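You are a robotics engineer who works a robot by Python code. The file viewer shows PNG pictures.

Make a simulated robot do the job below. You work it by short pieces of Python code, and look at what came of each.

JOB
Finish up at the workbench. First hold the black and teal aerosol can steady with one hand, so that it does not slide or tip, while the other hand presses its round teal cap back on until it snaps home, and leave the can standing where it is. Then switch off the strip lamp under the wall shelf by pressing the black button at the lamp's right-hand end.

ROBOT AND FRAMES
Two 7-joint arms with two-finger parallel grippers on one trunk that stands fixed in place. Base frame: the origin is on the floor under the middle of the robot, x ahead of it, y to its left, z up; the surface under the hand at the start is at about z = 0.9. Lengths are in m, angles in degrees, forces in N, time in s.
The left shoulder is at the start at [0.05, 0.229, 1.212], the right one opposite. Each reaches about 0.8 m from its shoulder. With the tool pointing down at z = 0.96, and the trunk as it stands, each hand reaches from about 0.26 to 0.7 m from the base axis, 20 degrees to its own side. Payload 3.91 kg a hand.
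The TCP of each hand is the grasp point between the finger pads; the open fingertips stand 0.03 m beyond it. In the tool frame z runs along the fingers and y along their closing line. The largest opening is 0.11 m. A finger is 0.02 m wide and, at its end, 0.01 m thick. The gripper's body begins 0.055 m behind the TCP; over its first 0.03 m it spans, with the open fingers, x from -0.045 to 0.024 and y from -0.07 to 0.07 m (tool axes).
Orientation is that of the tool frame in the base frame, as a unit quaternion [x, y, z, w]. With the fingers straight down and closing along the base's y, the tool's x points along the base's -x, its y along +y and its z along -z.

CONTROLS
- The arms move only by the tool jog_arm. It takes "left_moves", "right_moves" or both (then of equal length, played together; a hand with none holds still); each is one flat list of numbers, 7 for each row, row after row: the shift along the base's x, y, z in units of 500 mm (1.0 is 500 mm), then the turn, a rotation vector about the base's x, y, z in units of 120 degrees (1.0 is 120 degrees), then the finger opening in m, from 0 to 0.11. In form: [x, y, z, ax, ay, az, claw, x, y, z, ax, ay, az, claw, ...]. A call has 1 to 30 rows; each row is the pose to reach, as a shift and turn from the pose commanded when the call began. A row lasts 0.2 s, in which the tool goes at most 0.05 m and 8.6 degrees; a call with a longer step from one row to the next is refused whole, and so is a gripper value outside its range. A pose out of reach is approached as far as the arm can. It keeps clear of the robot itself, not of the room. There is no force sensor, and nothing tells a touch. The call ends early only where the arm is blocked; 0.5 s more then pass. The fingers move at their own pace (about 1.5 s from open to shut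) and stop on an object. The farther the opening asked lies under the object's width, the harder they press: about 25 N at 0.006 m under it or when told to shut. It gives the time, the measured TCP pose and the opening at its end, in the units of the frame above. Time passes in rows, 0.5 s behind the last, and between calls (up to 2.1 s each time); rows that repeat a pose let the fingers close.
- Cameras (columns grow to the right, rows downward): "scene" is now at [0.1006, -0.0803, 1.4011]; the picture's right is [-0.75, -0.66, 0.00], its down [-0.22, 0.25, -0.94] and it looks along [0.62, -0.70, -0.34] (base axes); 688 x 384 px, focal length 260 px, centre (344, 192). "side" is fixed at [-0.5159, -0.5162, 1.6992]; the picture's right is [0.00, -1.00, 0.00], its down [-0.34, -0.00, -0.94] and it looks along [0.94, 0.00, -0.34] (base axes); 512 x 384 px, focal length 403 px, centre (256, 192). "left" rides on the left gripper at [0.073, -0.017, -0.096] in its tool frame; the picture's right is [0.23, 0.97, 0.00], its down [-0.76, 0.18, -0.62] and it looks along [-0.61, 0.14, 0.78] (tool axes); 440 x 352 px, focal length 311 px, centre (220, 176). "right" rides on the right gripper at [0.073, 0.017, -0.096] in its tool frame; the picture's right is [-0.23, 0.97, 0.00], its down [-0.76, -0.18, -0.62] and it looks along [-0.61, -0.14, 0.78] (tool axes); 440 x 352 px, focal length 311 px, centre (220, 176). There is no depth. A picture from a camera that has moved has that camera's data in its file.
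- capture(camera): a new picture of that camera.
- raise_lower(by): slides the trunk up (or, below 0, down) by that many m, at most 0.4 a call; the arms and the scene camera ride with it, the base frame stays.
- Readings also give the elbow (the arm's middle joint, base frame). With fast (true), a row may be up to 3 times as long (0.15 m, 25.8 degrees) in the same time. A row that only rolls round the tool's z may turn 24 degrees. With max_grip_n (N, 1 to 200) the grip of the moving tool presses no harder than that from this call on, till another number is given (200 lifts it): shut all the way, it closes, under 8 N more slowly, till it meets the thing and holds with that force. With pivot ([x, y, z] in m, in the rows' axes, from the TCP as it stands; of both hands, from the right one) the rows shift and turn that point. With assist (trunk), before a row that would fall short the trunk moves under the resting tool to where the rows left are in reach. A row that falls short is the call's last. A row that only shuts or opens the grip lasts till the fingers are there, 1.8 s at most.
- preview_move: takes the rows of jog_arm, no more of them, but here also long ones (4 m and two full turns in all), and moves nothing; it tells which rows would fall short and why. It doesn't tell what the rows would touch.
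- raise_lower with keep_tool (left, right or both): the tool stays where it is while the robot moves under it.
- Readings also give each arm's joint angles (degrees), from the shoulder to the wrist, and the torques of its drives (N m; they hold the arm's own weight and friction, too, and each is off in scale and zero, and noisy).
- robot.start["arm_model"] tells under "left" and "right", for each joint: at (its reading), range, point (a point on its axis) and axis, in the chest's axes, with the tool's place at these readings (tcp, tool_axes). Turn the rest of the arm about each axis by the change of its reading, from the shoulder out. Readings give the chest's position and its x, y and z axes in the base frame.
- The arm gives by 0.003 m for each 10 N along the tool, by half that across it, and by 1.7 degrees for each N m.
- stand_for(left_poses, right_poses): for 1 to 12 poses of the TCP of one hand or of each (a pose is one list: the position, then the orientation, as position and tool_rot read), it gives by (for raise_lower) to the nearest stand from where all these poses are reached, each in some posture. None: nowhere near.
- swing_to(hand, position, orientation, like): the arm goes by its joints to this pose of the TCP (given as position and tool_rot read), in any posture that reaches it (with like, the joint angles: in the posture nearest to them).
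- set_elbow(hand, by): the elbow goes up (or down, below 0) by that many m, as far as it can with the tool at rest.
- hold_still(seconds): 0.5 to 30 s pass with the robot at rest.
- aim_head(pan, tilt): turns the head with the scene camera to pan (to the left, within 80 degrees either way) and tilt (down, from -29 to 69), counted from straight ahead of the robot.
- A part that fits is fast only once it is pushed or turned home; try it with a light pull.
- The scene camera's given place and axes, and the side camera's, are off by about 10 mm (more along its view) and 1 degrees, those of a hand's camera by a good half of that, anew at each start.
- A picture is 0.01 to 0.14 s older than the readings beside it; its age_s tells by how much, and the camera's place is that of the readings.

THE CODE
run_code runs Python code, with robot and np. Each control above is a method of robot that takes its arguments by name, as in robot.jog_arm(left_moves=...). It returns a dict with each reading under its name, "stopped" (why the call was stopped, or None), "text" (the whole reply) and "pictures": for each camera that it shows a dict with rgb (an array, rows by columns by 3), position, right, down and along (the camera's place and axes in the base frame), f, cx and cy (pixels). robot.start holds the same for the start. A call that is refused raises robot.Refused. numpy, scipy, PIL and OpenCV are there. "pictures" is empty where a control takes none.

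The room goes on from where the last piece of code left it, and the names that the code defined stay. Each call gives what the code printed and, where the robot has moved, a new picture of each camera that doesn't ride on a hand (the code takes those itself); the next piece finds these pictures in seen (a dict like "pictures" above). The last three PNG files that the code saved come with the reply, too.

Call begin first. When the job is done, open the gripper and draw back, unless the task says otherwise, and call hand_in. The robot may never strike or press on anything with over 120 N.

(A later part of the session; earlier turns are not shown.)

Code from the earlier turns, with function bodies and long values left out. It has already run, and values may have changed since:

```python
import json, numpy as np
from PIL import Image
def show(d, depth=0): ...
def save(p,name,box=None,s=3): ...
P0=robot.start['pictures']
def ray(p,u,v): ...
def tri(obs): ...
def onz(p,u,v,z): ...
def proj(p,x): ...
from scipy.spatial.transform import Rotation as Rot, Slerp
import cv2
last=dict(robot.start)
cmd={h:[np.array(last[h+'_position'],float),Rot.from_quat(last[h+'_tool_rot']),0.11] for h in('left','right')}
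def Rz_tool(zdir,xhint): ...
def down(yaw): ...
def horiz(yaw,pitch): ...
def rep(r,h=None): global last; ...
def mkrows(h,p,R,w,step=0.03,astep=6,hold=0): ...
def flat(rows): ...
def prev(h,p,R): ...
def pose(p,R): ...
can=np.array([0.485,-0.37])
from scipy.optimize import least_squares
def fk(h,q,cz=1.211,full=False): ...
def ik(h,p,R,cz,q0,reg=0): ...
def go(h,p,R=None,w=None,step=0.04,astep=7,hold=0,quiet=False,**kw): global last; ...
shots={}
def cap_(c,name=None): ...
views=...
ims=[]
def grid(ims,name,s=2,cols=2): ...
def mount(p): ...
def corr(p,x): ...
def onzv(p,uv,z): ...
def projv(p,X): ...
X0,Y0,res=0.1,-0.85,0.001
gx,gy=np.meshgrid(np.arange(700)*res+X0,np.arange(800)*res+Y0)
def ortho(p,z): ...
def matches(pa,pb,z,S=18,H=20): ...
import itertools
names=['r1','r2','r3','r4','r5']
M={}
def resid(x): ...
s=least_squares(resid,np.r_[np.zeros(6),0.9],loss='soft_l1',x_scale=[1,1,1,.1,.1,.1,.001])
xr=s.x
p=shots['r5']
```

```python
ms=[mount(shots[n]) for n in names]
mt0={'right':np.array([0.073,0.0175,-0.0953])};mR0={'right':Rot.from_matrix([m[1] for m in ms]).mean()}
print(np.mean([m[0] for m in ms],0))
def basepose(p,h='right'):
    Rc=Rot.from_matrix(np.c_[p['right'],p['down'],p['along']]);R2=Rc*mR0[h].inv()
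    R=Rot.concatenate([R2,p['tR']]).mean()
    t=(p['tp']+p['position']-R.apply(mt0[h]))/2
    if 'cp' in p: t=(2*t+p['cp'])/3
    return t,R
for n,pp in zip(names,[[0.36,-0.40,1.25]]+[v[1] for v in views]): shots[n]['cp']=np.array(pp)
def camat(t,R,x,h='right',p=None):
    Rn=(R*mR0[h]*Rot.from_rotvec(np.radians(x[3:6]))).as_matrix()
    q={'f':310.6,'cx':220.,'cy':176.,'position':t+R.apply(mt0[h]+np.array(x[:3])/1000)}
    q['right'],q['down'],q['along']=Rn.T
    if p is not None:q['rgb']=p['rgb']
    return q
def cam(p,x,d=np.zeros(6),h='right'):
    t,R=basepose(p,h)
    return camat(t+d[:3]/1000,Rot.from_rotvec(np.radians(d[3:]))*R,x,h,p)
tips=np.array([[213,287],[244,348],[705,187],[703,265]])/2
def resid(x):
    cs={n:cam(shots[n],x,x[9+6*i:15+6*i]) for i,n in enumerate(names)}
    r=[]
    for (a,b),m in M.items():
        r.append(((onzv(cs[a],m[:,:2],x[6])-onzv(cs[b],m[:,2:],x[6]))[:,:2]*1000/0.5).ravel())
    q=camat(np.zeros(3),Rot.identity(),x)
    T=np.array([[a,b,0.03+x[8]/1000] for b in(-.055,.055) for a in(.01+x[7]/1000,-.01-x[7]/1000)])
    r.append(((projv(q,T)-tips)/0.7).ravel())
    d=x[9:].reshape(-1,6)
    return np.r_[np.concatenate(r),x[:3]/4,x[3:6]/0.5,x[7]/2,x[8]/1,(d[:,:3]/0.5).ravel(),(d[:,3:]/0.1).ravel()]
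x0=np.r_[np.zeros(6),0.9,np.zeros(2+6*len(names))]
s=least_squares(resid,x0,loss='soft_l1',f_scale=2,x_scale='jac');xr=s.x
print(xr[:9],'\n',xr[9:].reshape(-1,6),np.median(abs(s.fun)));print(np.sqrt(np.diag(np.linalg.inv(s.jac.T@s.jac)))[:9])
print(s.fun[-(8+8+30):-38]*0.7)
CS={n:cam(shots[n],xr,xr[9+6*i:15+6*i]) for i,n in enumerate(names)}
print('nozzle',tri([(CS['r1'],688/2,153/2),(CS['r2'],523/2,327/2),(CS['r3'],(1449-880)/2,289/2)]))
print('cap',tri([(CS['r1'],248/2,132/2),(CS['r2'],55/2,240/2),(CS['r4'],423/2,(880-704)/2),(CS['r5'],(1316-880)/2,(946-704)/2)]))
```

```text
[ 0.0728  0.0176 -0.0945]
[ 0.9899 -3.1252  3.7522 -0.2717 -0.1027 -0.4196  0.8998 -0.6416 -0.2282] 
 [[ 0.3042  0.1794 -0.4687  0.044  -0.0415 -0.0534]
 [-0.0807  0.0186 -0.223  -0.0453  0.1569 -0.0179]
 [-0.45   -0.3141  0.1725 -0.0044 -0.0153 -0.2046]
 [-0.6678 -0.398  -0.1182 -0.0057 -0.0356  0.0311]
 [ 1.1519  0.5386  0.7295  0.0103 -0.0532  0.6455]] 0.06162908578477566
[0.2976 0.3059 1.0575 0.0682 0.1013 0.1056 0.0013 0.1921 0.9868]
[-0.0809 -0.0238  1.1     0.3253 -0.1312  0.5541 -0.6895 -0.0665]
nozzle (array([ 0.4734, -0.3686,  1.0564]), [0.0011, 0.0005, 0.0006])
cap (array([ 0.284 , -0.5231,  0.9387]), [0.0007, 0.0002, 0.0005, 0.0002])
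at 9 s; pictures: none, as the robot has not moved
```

```python
th=np.linspace(0,2*np.pi,120,endpoint=False)
def circ(c,r,z): return np.c_[c[0]+r*np.cos(th),c[1]+r*np.sin(th),np.full(len(th),z)]
def tealcontour(p,near):
    im=cv2.resize(p['rgb'],None,fx=4,fy=4,interpolation=cv2.INTER_CUBIC).astype(int)
    m=((im[...,1]-im[...,0])>12).astype('u1')
    m=cv2.morphologyEx(m,cv2.MORPH_CLOSE,np.ones((9,9)))
    cs,_=cv2.findContours(m,cv2.RETR_EXTERNAL,cv2.CHAIN_APPROX_NONE)
    c=max(cs,key=lambda c:cv2.pointPolygonTest(c,(float(near[0]*4),float(near[1]*4)),True))
    return (c[:,0]+0.5)/4
dirs=np.c_[np.cos(th),np.sin(th)][::3]
sup={n:(tealcontour(CS[n],proj(CS[n],[.284,-.523,.93]))@dirs.T).max(0) for n in('r1','r4','r5')}
def capmodel(x):
    e=0.003
    return np.vstack([circ(x[:2],x[2],0.8998),circ(x[:2],x[3],x[4]-e),circ(x[:2],x[3]-e*.3,x[4]-e*.3),circ(x[:2],x[3]-e,x[4])])
def rs(x): return np.concatenate([(projv(CS[n],capmodel(x))@dirs.T).max(0)-sup[n] for n in sup])
s=least_squares(rs,[.284,-.523,.029,.029,.94],x_scale=1e-3,loss='soft_l1');print(s.x,np.std(s.fun));capfit=s.x
def overlay(p,curves,c,half=60,s=6):
    u,v=proj(p,c);u0=int(u-half);v0=int(v-half)
    im=np.array(Image.fromarray(p['rgb']).crop((u0,v0,u0+2*half,v0+2*half)).resize((2*half*s,2*half*s),Image.LANCZOS))
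    for C in curves:
        for q in (projv(p,C)-[u0,v0])*s: cv2.circle(im,(int(q[0]),int(q[1])),1,(255,0,0),-1)
    return im
can=np.array([.4734,-.3686])
cv=[circ(can,.029,.9),circ(can,.029,1.015),circ(can,.013,1.042),circ(can,.006,1.056)]
ims=[overlay(CS[n],cv,[*can,1.0],72,5) for n in('r1','r2','r3')]+[overlay(CS['r4'],[capmodel(capfit)],[.284,-.523,.93],72,5)]
grid(ims,'a.png',1)
```

```text
[ 0.284  -0.5229  0.0316  0.0322  0.9437] 0.21600835839956142
at 9 s; pictures: a.png
```

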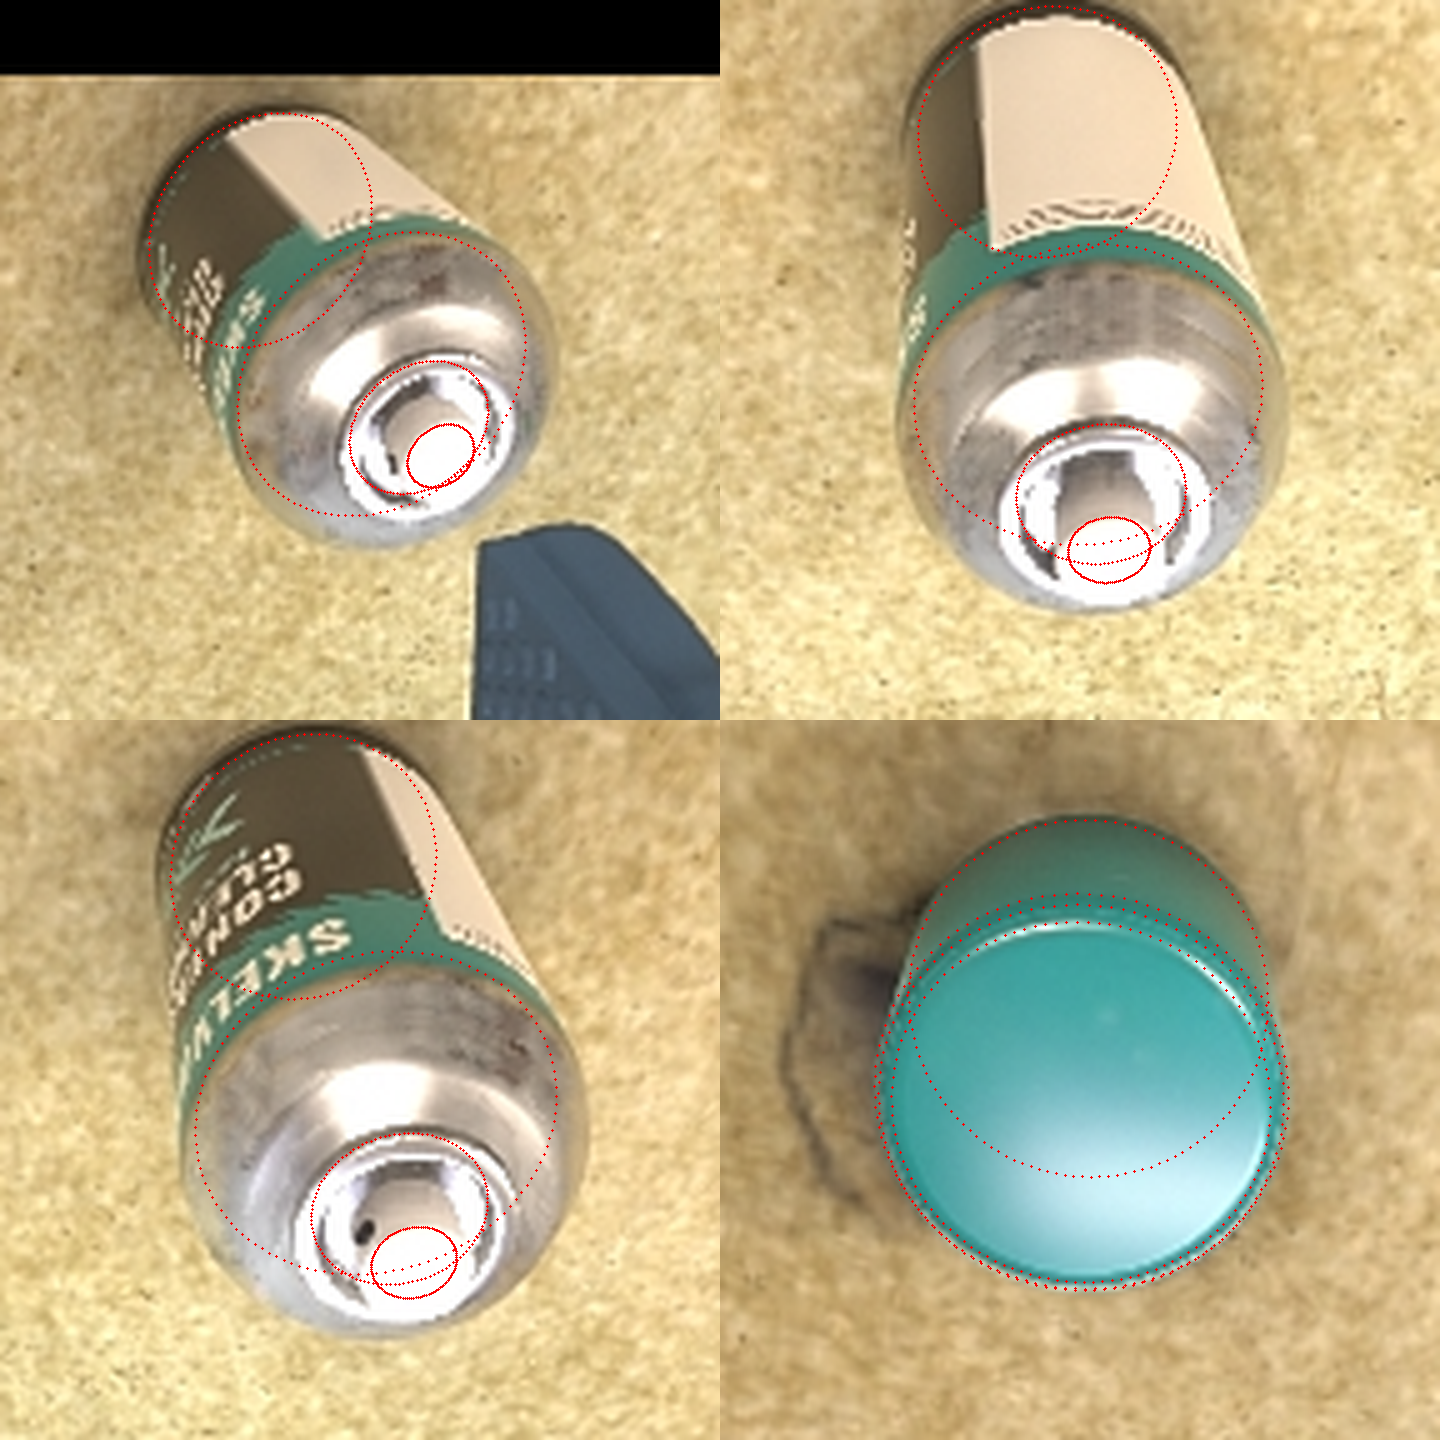

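```python
def unov(p,c,pts,half=72,s=5):
    u,v=proj(p,c);return np.array(pts)/s+[int(u-half),int(v-half)]
c0=[*can,1.0]
# teal/steel boundary
bd={'r1':unov(CS['r1'],c0,[[238,400],[270,310],[330,258],[410,236],[480,245]]),
    'r2':unov(CS['r2'],c0,np.array([[915,370],[975,295],[1080,262],[1180,275],[1250,320]])-[720,0]),
    'r3':unov(CS['r3'],c0,np.array([[195,1110],[250,1015],[350,968],[450,965],[530,1000]])-[0,720])}
base={'r1':unov(CS['r1'],c0,[[136,245],[160,178],[215,125],[285,104],[350,122]]),
      'r3':unov(CS['r3'],c0,np.array([[156,865],[180,790],[245,738],[320,724],[400,755]])-[0,720])}
nz={'r1':unov(CS['r1'],c0,[[445,460]]),'r2':unov(CS['r2'],c0,[[1110-720,553]]),'r3':unov(CS['r3'],c0,[[418,1268-720]])}
def rs(x):
    r=[]
    for n in bd:r+=list(np.linalg.norm(onzv(CS[n],bd[n],x[3])[:,:2]-x[:2],axis=1)-x[2])
    for n in base:r+=list(np.linalg.norm(onzv(CS[n],base[n],.901)[:,:2]-x[:2],axis=1)-x[2])
    for n in nz:r+=list(onzv(CS[n],nz[n],x[4])[0,:2]-x[:2])
    return np.array(r)*1000
s=least_squares(rs,[*can,.032,1.02,1.056],x_scale=1e-3);print(s.x,s.fun.round(1))
cf=s.x;can=cf[:2]
cv=[circ(can,cf[2],.9),circ(can,cf[2],cf[3]),circ(can,.016,1.046),circ(can,.0065,cf[4])]
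ims=[overlay(CS[n],cv,[*can,1.0],76,5) for n in('r1','r2','r3')]+[overlay(P0['scene'],[],[*can,1.0],38,10)]
grid(ims,'a.png',1)
```

```text
[ 0.4733 -0.3689  0.0317  1.025   1.0572] [-0.5  1.2  0.9 -0.4 -0.6 -0.6  0.4 -0.4 -0.5 -0.3 -1.1  0.4 -0.1 -0.
  0.2  0.7 -0.  -0.6 -0.3  1.1  0.4  1.   0.1 -0.4 -0.5  0.6  0.4 -0.2
  0.7  0.2  0.6]
at 9 s; pictures: a.png
```

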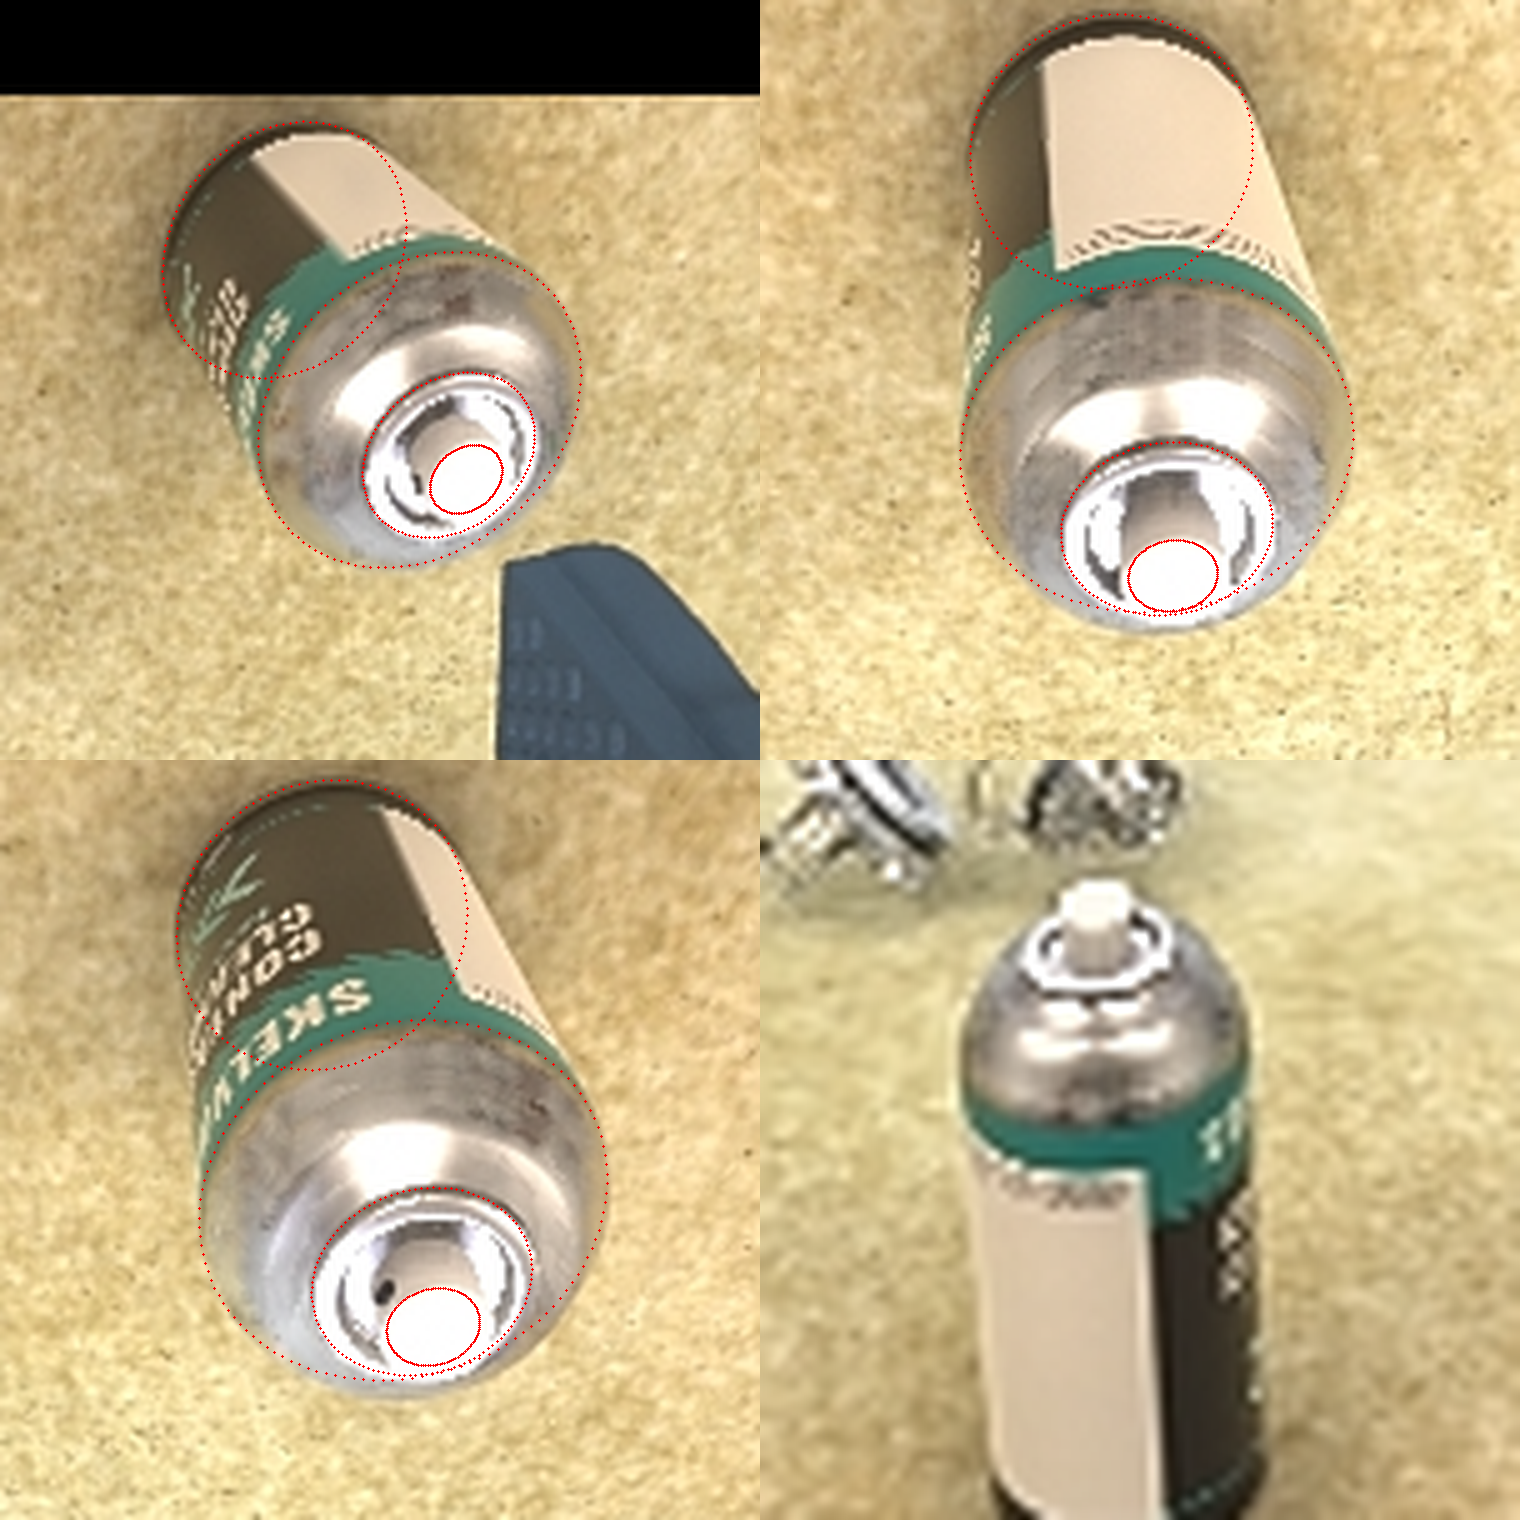

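```python
cap=capfit[:2]
for yaw,pitch in((-70,10),(-68,8),(-72,12)):
  for ry in(-70,-45,-20,20):
    r=robot.stand_for(left_poses=[pose([*can,0.968],horiz(yaw,pitch))],right_poses=[pose([*can,1.05],down(ry)),pose([*can,1.14],down(ry))]);print(yaw,pitch,ry,r['text'])
r=robot.stand_for(left_poses=[pose([*can,0.968],horiz(-70,10))],right_poses=[pose([*can,1.05],down(-45)),pose([*can,1.14],down(-45)),pose([*cap,0.935],down(-45))]);print(r['text'])
for cz in (1.01,1.03,1.05):
    for d in (0,0.05,0.1,0.15):
        R=horiz(-70,10);pp=np.r_[can,0.968]-R.apply([0,0,d])
        q,e=ik('left',pp,R,cz,np.array([90,-10,-90,60,-120,15,20.]),0.0002)
        print(cz,d,q.round(0),round(e,4),fk('left',q,cz,True)[2][[3,5]].round(3).tolist())
    for z in(1.05,1.14):
        q,e=ik('right',np.r_[can,z],down(-45),cz,np.array([135,62,-123,105,-69,93,-98.]),0.0002)
        print('  R',z,q.round(0),round(e,4),fk('right',q,cz,True)[2][3])
    q,e=ik('right',np.r_[cap,.935],down(-45),cz,np.array([135,62,-123,105,-69,93,-98.]),0.0002)
    print('  Rcap',q.round(0),round(e,4),fk('right',q,cz,True)[2][3])
```

```text
-70 10 -70 by: -0.1
-70 10 -45 by: -0.1
-70 10 -20 by: -0.1
-70 10 20 by: -0.1
-68 8 -70 by: -0.1
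-68 8 -45 by: -0.1
-68 8 -20 by: -0.1
-68 8 20 by: -0.1
-72 12 -70 by: -0.1
-72 12 -45 by: -0.1
-72 12 -20 by: -0.1
-72 12 20 by: -0.1
by: -0.1
1.01 0 [  83.  -22.  -82.   57. -129.   17.   29.] 0.0002 [[0.329, 0.096, 0.978], [0.409, -0.193, 1.001]]
1.01 0.05 [  79.  -12.  -78.   75. -139.   26.   35.] 0.0003 [[0.344, 0.145, 0.957], [0.392, -0.147, 1.01]]
1.01 0.1 [  77.   -4.  -76.   89. -142.   31.   38.] 0.0003 [[0.352, 0.191, 0.947], [0.376, -0.101, 1.018]]
1.01 0.15 [  77.    5.  -74.  101. -142.   35.   40.] 0.0003 [[0.353, 0.235, 0.944], [0.359, -0.054, 1.027]]
  R 1.05 [ 137.   51. -119.   77.  -65.  105. -113.] 0.0001 [ 0.1994 -0.4595  1.155 ]
  R 1.14 [ 141.   41. -119.   60.  -62.  115. -120.] 0.0003 [ 0.2099 -0.4211  1.1945]
  Rcap [ 111.  101.  -86.  108.  -86.  115. -128.] 0.0005 [ 0.0123 -0.5371  0.9968]
1.03 0 [  80.  -22.  -82.   57. -132.   16.   28.] 0.0002 [[0.326, 0.095, 0.982], [0.409, -0.193, 1.001]]
1.03 0.05 [  76.  -12.  -78.   75. -142.   25.   33.] 0.0003 [[0.341, 0.145, 0.96], [0.392, -0.147, 1.01]]
1.03 0.1 [  74.   -4.  -76.   89. -144.   30.   37.] 0.0003 [[0.347, 0.191, 0.949], [0.376, -0.101, 1.018]]
1.03 0.15 [  73.    5.  -74.  101. -145.   34.   39.] 0.0003 [[0.349, 0.235, 0.945], [0.359, -0.054, 1.027]]
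  R 1.05 [ 136.   53. -120.   80.  -66.  102. -112.] 0.0001 [ 0.1978 -0.4652  1.1674]
  R 1.14 [ 140.   44. -117.   65.  -63.  113. -118.] 0.0002 [ 0.2082 -0.4327  1.2031]
  Rcap [ 126.  103. -101.  109.  -90.  115. -128.] 0.0001 [ 0.0117 -0.5356  0.998 ]
1.05 0 [  76.  -22.  -82.   56. -134.   15.   27.] 0.0003 [[0.323, 0.095, 0.987], [0.409, -0.193, 1.001]]
1.05 0.05 [  72.  -12.  -78.   74. -144.   24.   32.] 0.0003 [[0.336, 0.145, 0.963], [0.392, -0.147, 1.01]]
1.05 0.1 [  71.   -4.  -76.   89. -146.   30.   35.] 0.0003 [[0.342, 0.191, 0.952], [0.376, -0.101, 1.018]]
1.05 0.15 [  70.    5.  -74.  101. -147.   34.   38.] 0.0003 [[0.343, 0.235, 0.947], [0.359, -0.054, 1.027]]
  R 1.05 [ 135.   54. -121.   83.  -67.  100. -111.] 0.0001 [ 0.1965 -0.4701  1.18  ]
  R 1.14 [ 139.   46. -118.   69.  -63.  111. -116.] 0.0002 [ 0.2052 -0.4417  1.2149]
  Rcap [ 132.  105. -109.  110.  -92.  114. -129.] 0.0001 [ 0.0087 -0.5335  1.0046]
at 9 s; pictures: scene, side
```

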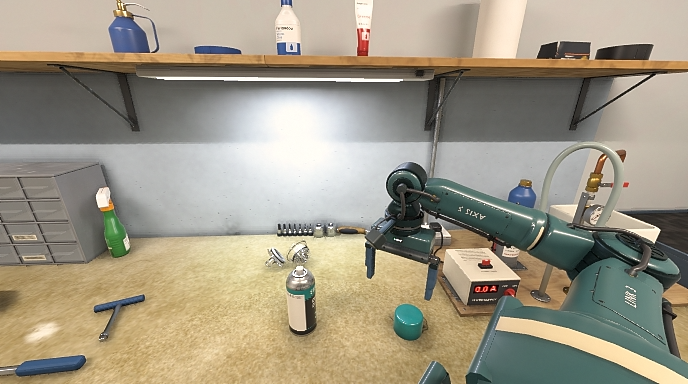

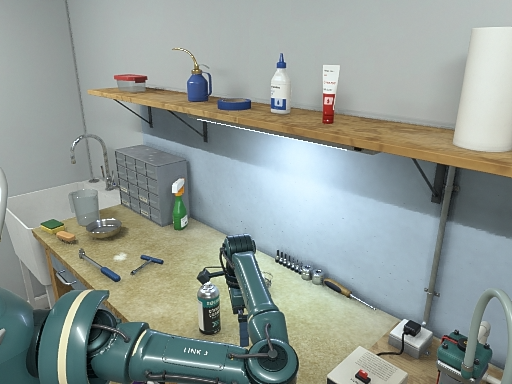

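```python
r=go('right',[*cap,1.06],down(-45))
r=go('right',[*cap,0.99],down(-45),step=0.02,hold=1)
p=cap_('right','r6');p['cp']=cmd['right'][0].copy();CS['r6']=cam(p,xr)
sup6=(tealcontour(CS['r6'],proj(CS['r6'],[*cap,.93]))@dirs.T).max(0)
s=least_squares(lambda x:(projv(CS['r6'],capmodel(np.r_[x,capfit[2:]]))@dirs.T).max(0)-sup6,cap,x_scale=1e-3);print(s.x,np.std(s.fun))
save(p,'a.png',None,2)
```

```text
t 9.9 stopped None
right pos [0.2845, -0.5234, 1.061] rot [0.382, 0.924, 0.003, 0.001] w 0.1101 
   q [109.6, 105.5, -97.3, 111.0, -90.5, 102.5, -129.3] tq [3.29, -3.4, 4.02, 0.79, -0.07, 0.03, -0.03] elb [-0.0089, -0.5355, 1.1827]
  err mm [ 0.4872 -0.4777  1.    ] deg [ 0.2738 -0.2375  0.0776] stopped None chest 1.2076
t 11.1 stopped None
right pos [0.2831, -0.5238, 0.9898] rot [0.383, 0.924, 0.002, 0.001] w 0.1101 
   q [108.4, 107.1, -109.9, 111.1, -95.7, 89.6, -130.0] tq [3.42, -2.54, 4.35, 1.47, -0.01, 0.02, -0.12] elb [-0.0141, -0.5298, 1.1824]
  err mm [-0.9128 -0.8777 -0.2   ] deg [ 0.1678 -0.1935 -0.0282] stopped None chest 1.2121
[ 0.2827 -0.523 ] 0.45036305289969075
at 11 s; pictures: scene, side, a.png
```

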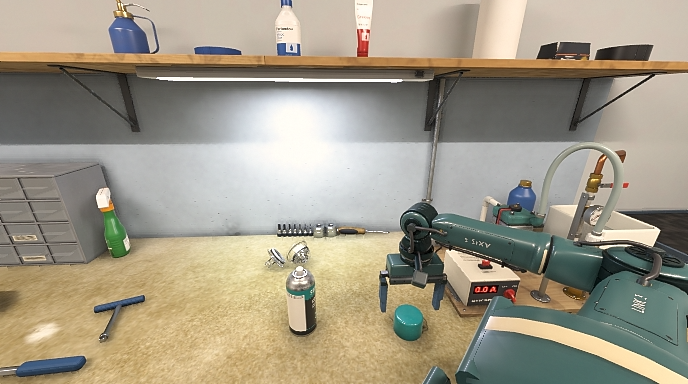

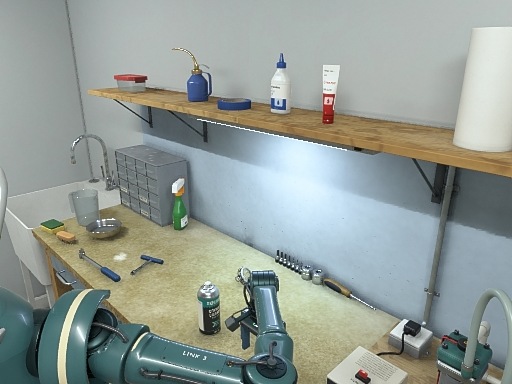

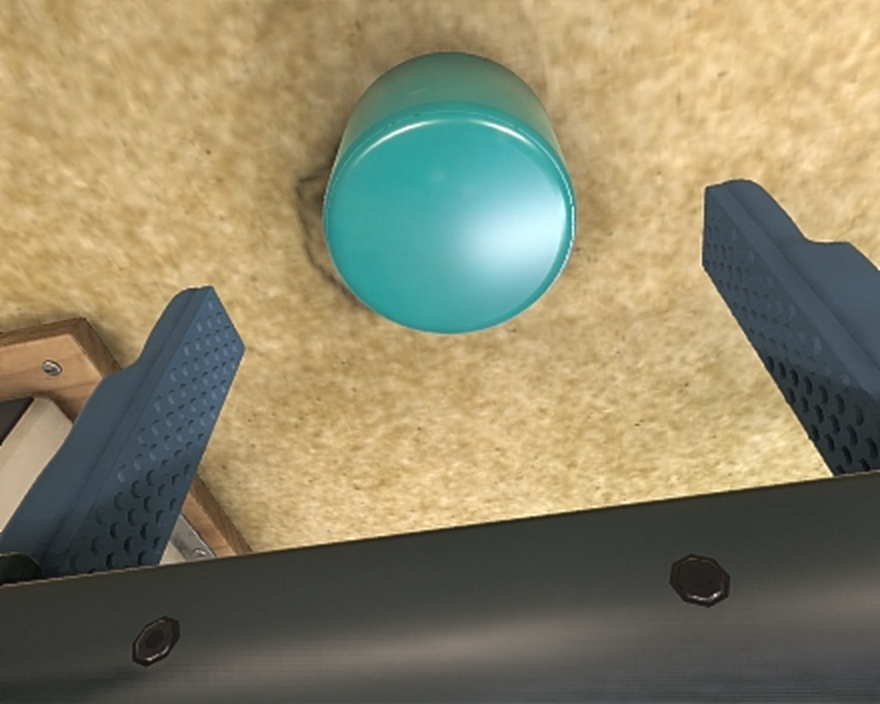

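```python
cp=np.array([0.2837,-0.5228])
r=go('right',[*cp,0.938],down(-45),w=0.09,step=0.012,hold=1)
p1=cap_('right','r7')
r=go('right',[*cp,0.938],w=0.0,hold=2,max_grip_n=20)
p2=cap_('right','r8')
grid([p1['rgb'],p2['rgb']],'a.png')
```

```text
t 12.5 stopped None
right pos [0.2846, -0.5237, 0.9372] rot [0.383, 0.924, 0.002, 0.001] w 0.0899 
   q [104.3, 105.4, -116.5, 109.4, -97.8, 79.2, -129.4] tq [3.55, -2.27, 4.53, 1.29, 0.12, 0.05, -0.12] elb [-0.0136, -0.5341, 1.1833]
  err mm [ 0.9 -0.9 -0.8] deg [ 0.1678 -0.1935 -0.0282] stopped None chest 1.2099
t 14.1 stopped None
right pos [0.2846, -0.5236, 0.9372] rot [0.383, 0.924, 0.002, 0.001] w 0.0654 
   q [104.3, 105.4, -116.4, 109.4, -97.8, 79.2, -129.4] tq [3.72, -2.2, 4.05, 1.56, 0.05, 0.0, -0.12] elb [-0.0136, -0.5341, 1.1833]
  err mm [ 0.9 -0.8 -0.8] deg [ 0.1678 -0.1935 -0.0282] stopped None chest 1.2099
at 14 s; pictures: scene, side, a.png
```

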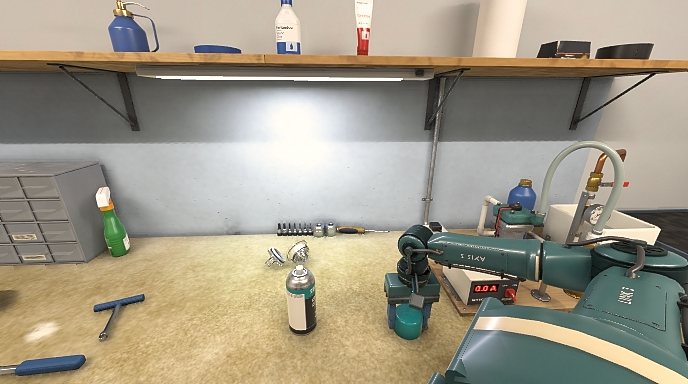

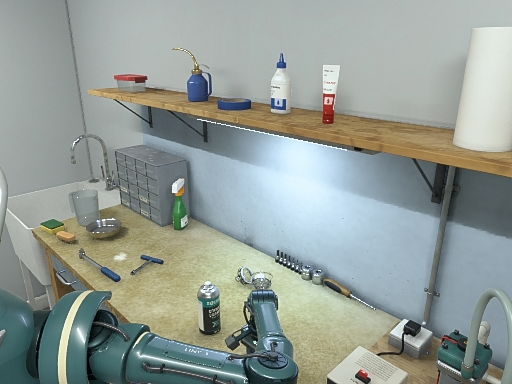

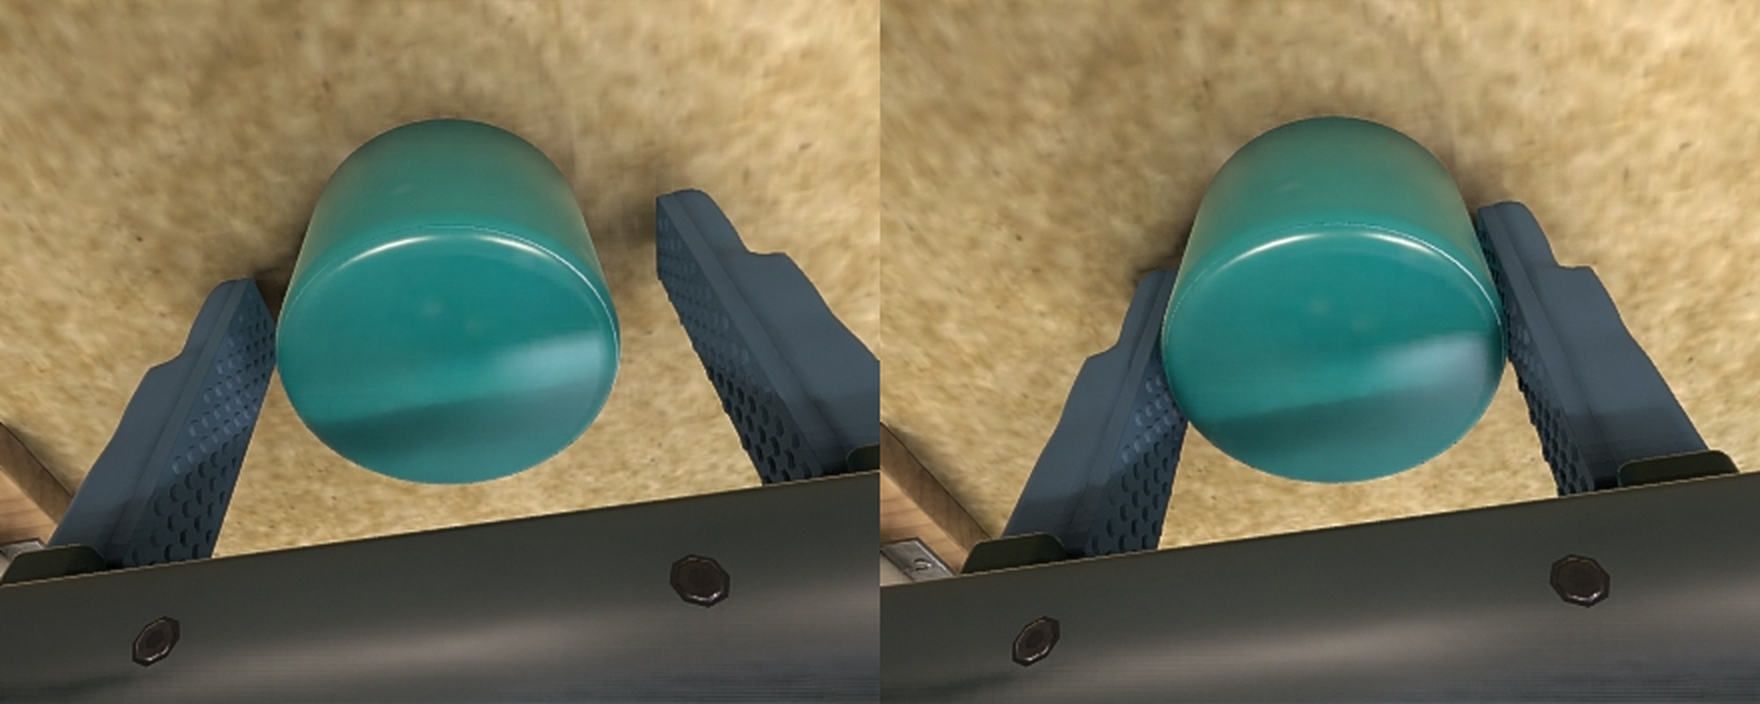

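```python
r=go('right',[*cp,1.05],step=0.025)
r=go('right',[0.33,-0.50,1.24],step=0.04)
p=cap_('right','r9')
qT=camat(np.zeros(3),down(0),xr,p=p)
def capinhand(p):
    qT=camat(np.zeros(3),down(0),xr,p=p)
    su=(tealcontour(qT,[225,150])@dirs.T).max(0)
    def f(x):
        e=0.003
        Mo=np.vstack([circ(x[:2],x[2],x[3]),circ(x[:2],x[2],x[4]-e),circ(x[:2],x[2]-e*.3,x[4]-e*.3),circ(x[:2],x[2]-e,x[4])])
        return np.r_[(projv(qT,Mo)@dirs.T).max(0)-su,(x[2]-0.0327)*1e4]
    s=least_squares(f,[0,0,.032,-.038,.006],x_scale=1e-3,loss='soft_l1');print('cap in hand (down0 axes) x,y,r,zb,zt mm',s.x*1000,np.std(s.fun));return s.x
for n in('r7','r8','r9'):capinhand(shots[n])
save(p,'a.png',None,2)
RL=horiz(-70,10);G=np.r_[can,0.962];PRE=G-RL.apply([0,0,0.13]);print(PRE)
prev('left',PRE+[0,0,0.2],RL)
for cz in(1.21,):
  for q0 in ([90,-10,-90,60,-120,15,20.],[90,-10,-90,60,40,-15,-130.],[120,10,-120,90,-120,15,20.]):
    q,e=ik('left',PRE+[0,0,0.2],RL,cz,np.array(q0),0.0002);print(q.round(0),e,fk('left',q,cz,True)[2][[3,5]])
```

```text
t 15.5 stopped None
right pos [0.2824, -0.5228, 1.0491] rot [0.383, 0.924, 0.002, 0.001] w 0.0654 
   q [114.2, 106.9, -103.9, 111.7, -92.8, 101.1, -129.6] tq [2.68, -4.24, 4.25, 0.92, 0.07, 0.14, 0.0] elb [-0.0121, -0.5303, 1.1804]
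  err mm [-1.3  0.  -0.9] deg [ 0.1678 -0.1935 -0.0282] stopped None chest 1.2139
t 18.3 stopped None
right pos [0.3303, -0.4988, 1.2401] rot [0.383, 0.924, 0.002, 0.002] w 0.0654 
   q [11.5, 111.7, 8.3, 93.8, -66.2, 107.6, -128.1] tq [6.18, 8.07, 4.18, -2.09, 0.16, -0.09, -0.06] elb [0.0434, -0.5173, 1.3312]
  err mm [0.3 1.2 0.1] deg [ 0.124  -0.2994 -0.0282] stopped None chest 1.2112
cap in hand (down0 axes) x,y,r,zb,zt mm [-21.1439  -7.3227  32.7011  16.1622  32.1107] 21.884646926240077
cap in hand (down0 axes) x,y,r,zb,zt mm [-21.6316   5.9289  32.7083  32.6523  48.3993] 19.812587335205606
cap in hand (down0 axes) x,y,r,zb,zt mm [-21.2668   5.4754  32.7085  31.4636  51.4923] 19.04004386925365
[ 0.4295 -0.2486  0.9846]
every row is in reach
[  76.    1.  -75.   96. -143.   33.   39.] 0.0003055137971014087 [[ 0.3521  0.2171  1.1389]
 [ 0.3655 -0.0728  1.2177]]
[  85.    3.  -84.   96.   31.  -28. -125.] 0.00015350529117137712 [[ 0.3597  0.2262  1.1863]
 [ 0.3655 -0.0728  1.2176]]
[  84.    3.  -83.   96. -148.   28.   53.] 0.0004272541423996894 [[ 0.3592  0.2255  1.1808]
 [ 0.3655 -0.0728  1.2177]]
at 18 s; pictures: scene, side, a.png
```

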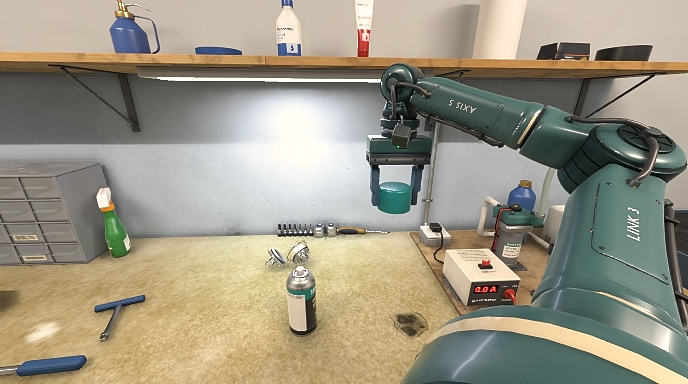

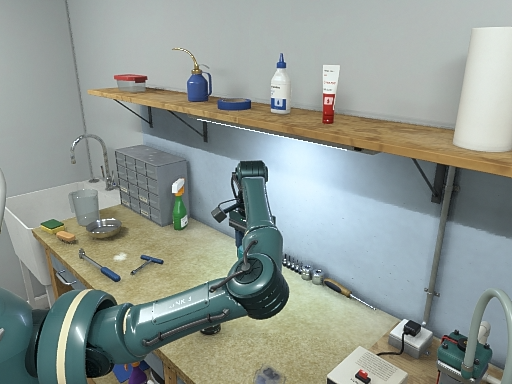

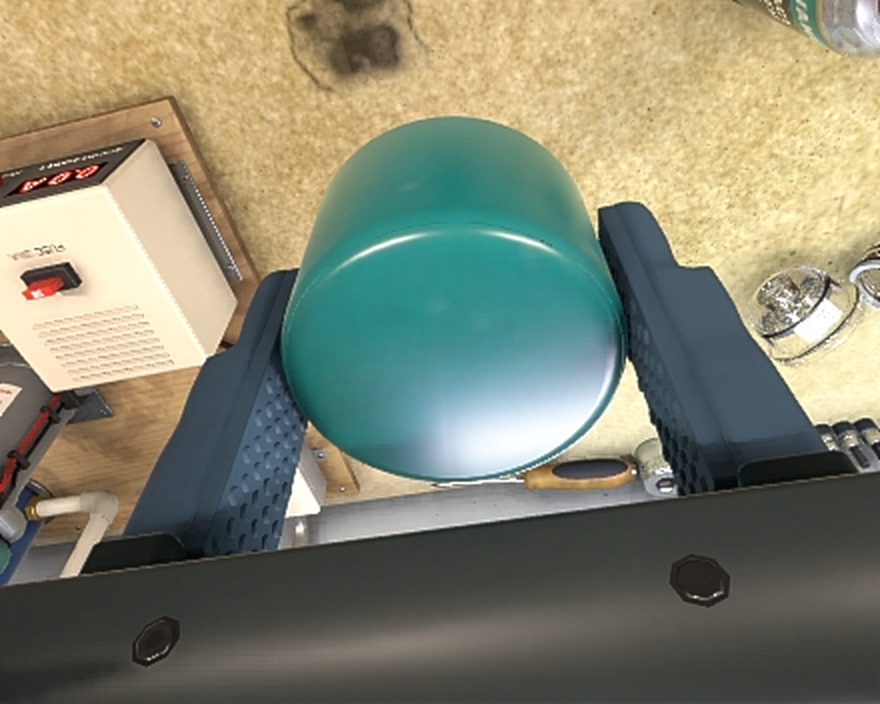

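```python
def tealcontour(p,near):
    im=cv2.resize(p['rgb'],None,fx=4,fy=4,interpolation=cv2.INTER_CUBIC).astype(int)
    m=(((im[...,1]-im[...,0])>12)&((im[...,2]-im[...,1])<0.25*(im[...,1]-im[...,0]))).astype('u1')
    m=cv2.morphologyEx(m,cv2.MORPH_OPEN,np.ones((7,7)))
    cs,_=cv2.findContours(m,cv2.RETR_EXTERNAL,cv2.CHAIN_APPROX_NONE)
    c=max(cs,key=lambda c:cv2.pointPolygonTest(c,(float(near[0]*4),float(near[1]*4)),True))
    return (c[:,0]+0.5)/4
for n in('r7','r8','r9'):capinhand(shots[n])
r=go('left',PRE+[0,0,0.2],RL,step=0.035,astep=6)
p=cap_('left','l1');save(p,'a.png',None,2)
```

```text
cap in hand (down0 axes) x,y,r,zb,zt mm [  1.5243  -1.883   32.7002 -42.3976   3.5755] 0.692655028483748
cap in hand (down0 axes) x,y,r,zb,zt mm [ -0.313   -0.1694  32.6999 -36.9299   4.8534] 1.0760899230259828
cap in hand (down0 axes) x,y,r,zb,zt mm [  0.6604  -0.54    32.6998 -40.6826   4.0275] 0.5875315554877456
t 23.3 stopped None
left pos [0.4286, -0.2474, 1.1854] rot [0.628, -0.438, 0.527, 0.369] w 0.1101 
   q [103.0, 2.3, -101.9, 96.7, 7.0, -21.6, -80.7] tq [12.51, 2.18, 7.79, -0.17, -0.44, -0.31, 0.03] elb [0.3513, 0.2223, 1.2782]
  err mm [-0.9157  1.2003  0.8257] deg [-0.1083  0.071   0.125 ] stopped None chest 1.2119
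at 23 s; pictures: scene, side, a.png
```

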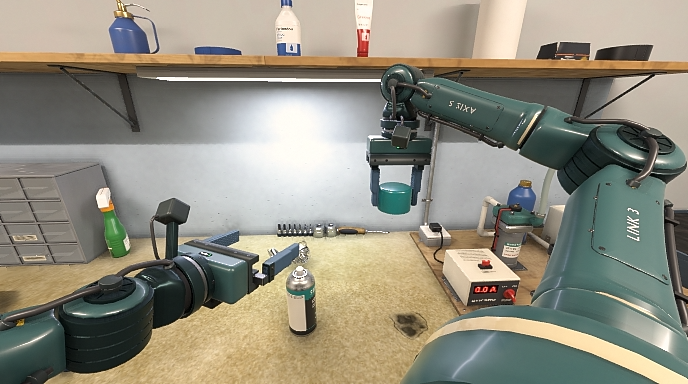

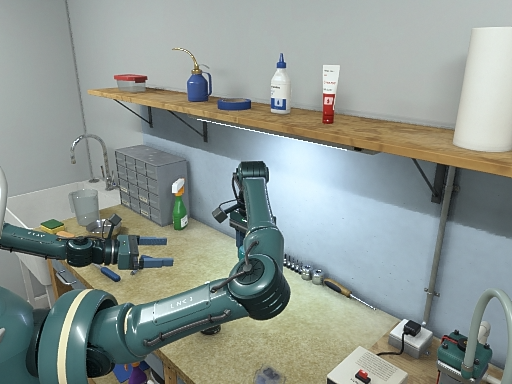

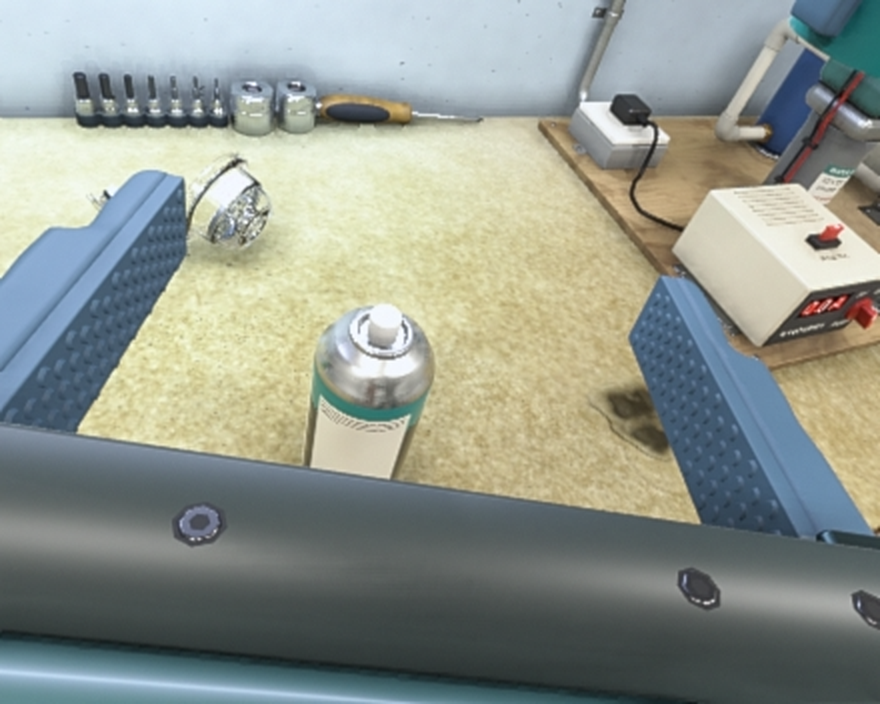

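```python
r=robot.raise_lower(by=-0.14);rep(r);print(r['chest position'])
for h in cmd: cmd[h][0]=cmd[h][0]+[0,0,-0.14]
r=go('left',PRE,RL,step=0.02)
p=cap_('left','l2');save(p,'a.png',None,2)
prev('left',G,RL)
r=robot.aim_head(pan=-40,tilt=28)
```

```text
t 25.6 stopped None
left pos [0.4287, -0.2476, 1.0446] rot [0.627, -0.438, 0.528, 0.369] w 0.1101 
   q [103.6, 2.2, -102.3, 96.6, 6.3, -21.4, -79.4] tq [12.28, 1.89, 7.26, -0.71, -0.46, -0.32, -0.07] elb [0.3538, 0.2229, 1.1392]
right pos [0.3292, -0.4998, 1.0995] rot [0.383, 0.924, 0.002, 0.001] w 0.0654 
   q [11.7, 111.7, 8.1, 93.9, -66.2, 107.4, -128.0] tq [7.25, 7.52, 3.79, -1.38, -0.07, -0.11, -0.01] elb [0.0469, -0.5162, 1.1912]
[0.0, -0.0003, 1.0736]
t 26.6 stopped None
left pos [0.4267, -0.2485, 0.9858] rot [0.627, -0.438, 0.528, 0.37] w 0.1101 
   q [92.8, 2.2, -102.5, 95.9, -3.1, -23.1, -80.7] tq [13.61, 1.31, 7.81, 1.14, -0.3, -0.29, -0.03] elb [0.3548, 0.2225, 1.0816]
  err mm [-2.8157  0.1003  1.2257] deg [-0.2727 -0.0109  0.0565] stopped None chest 1.0736
every row is in reach
at 28 s; pictures: scene, side, a.png
```

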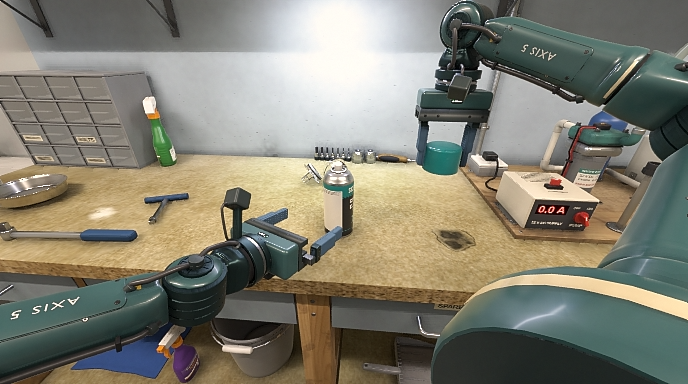

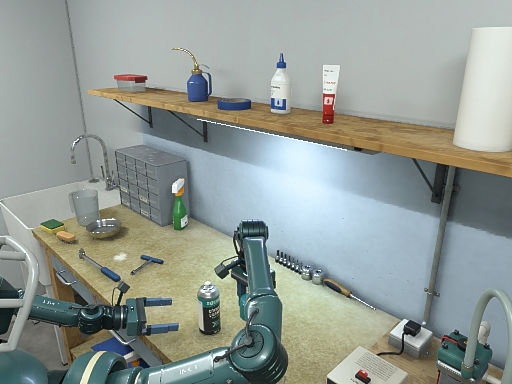

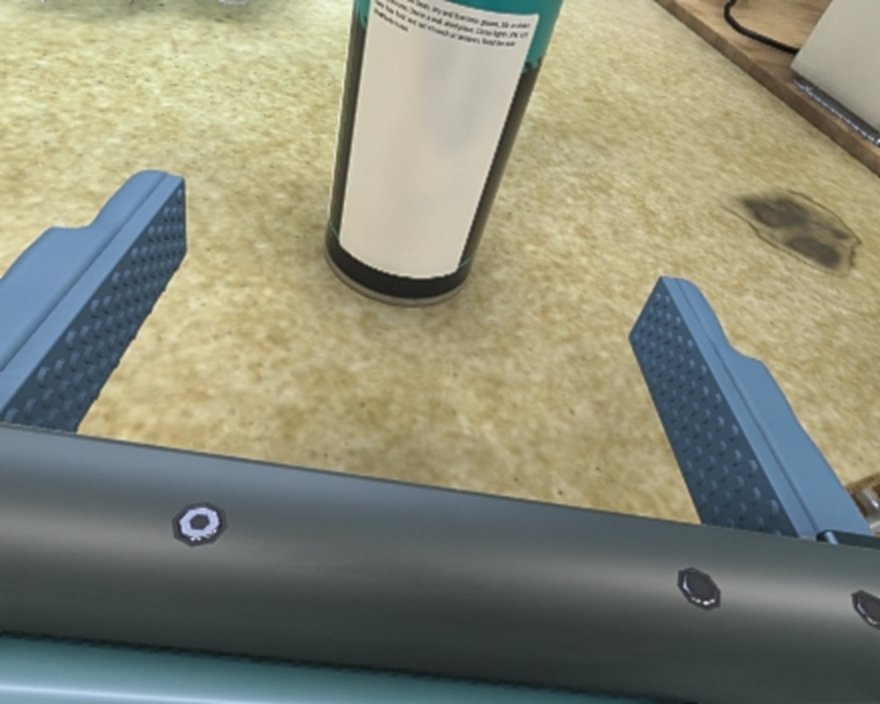

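```python
G2=G-RL.apply([0,0,0.004])
r=go('left',G2-RL.apply([0,0,0.05]),RL,step=0.02)
p1=cap_('left','l3')
r=go('left',G2,RL,step=0.012,hold=1)
p2=cap_('left','l4')
print(fk('left',r['left_joint angles'],r['chest position'][2])[0],p2['position'],G2)
grid([p1['rgb'],p2['rgb']],'a.png')
```

```text
t 29.0 stopped None
left pos [0.4555, -0.3183, 0.9728] rot [0.627, -0.438, 0.527, 0.37] w 0.1101 
   q [89.7, -11.5, -102.5, 74.7, -3.5, -15.7, -80.3] tq [13.37, 0.61, 7.12, 0.86, -0.21, -0.33, 0.0] elb [0.3504, 0.1471, 1.0659]
  err mm [0.3857 0.632  1.423 ] deg [-0.2225  0.061   0.0143] stopped None chest 1.0736
t 30.6 stopped None
left pos [0.4694, -0.3654, 0.9631] rot [0.628, -0.438, 0.527, 0.368] w 0.1101 
   q [86.9, -21.7, -102.7, 57.3, -4.3, -9.0, -80.1] tq [12.71, -0.77, 6.27, 0.55, -0.14, -0.24, -0.02] elb [0.3306, 0.0961, 1.0528]
  err mm [-2.5555 -0.1972  0.4054] deg [-0.0364  0.0206  0.1854] stopped None chest 1.0736
[ 0.4707 -0.3646  0.9641] [ 0.4577 -0.2828  1.0506] [ 0.472  -0.3652  0.9627]
at 31 s; pictures: scene, side, a.png
```

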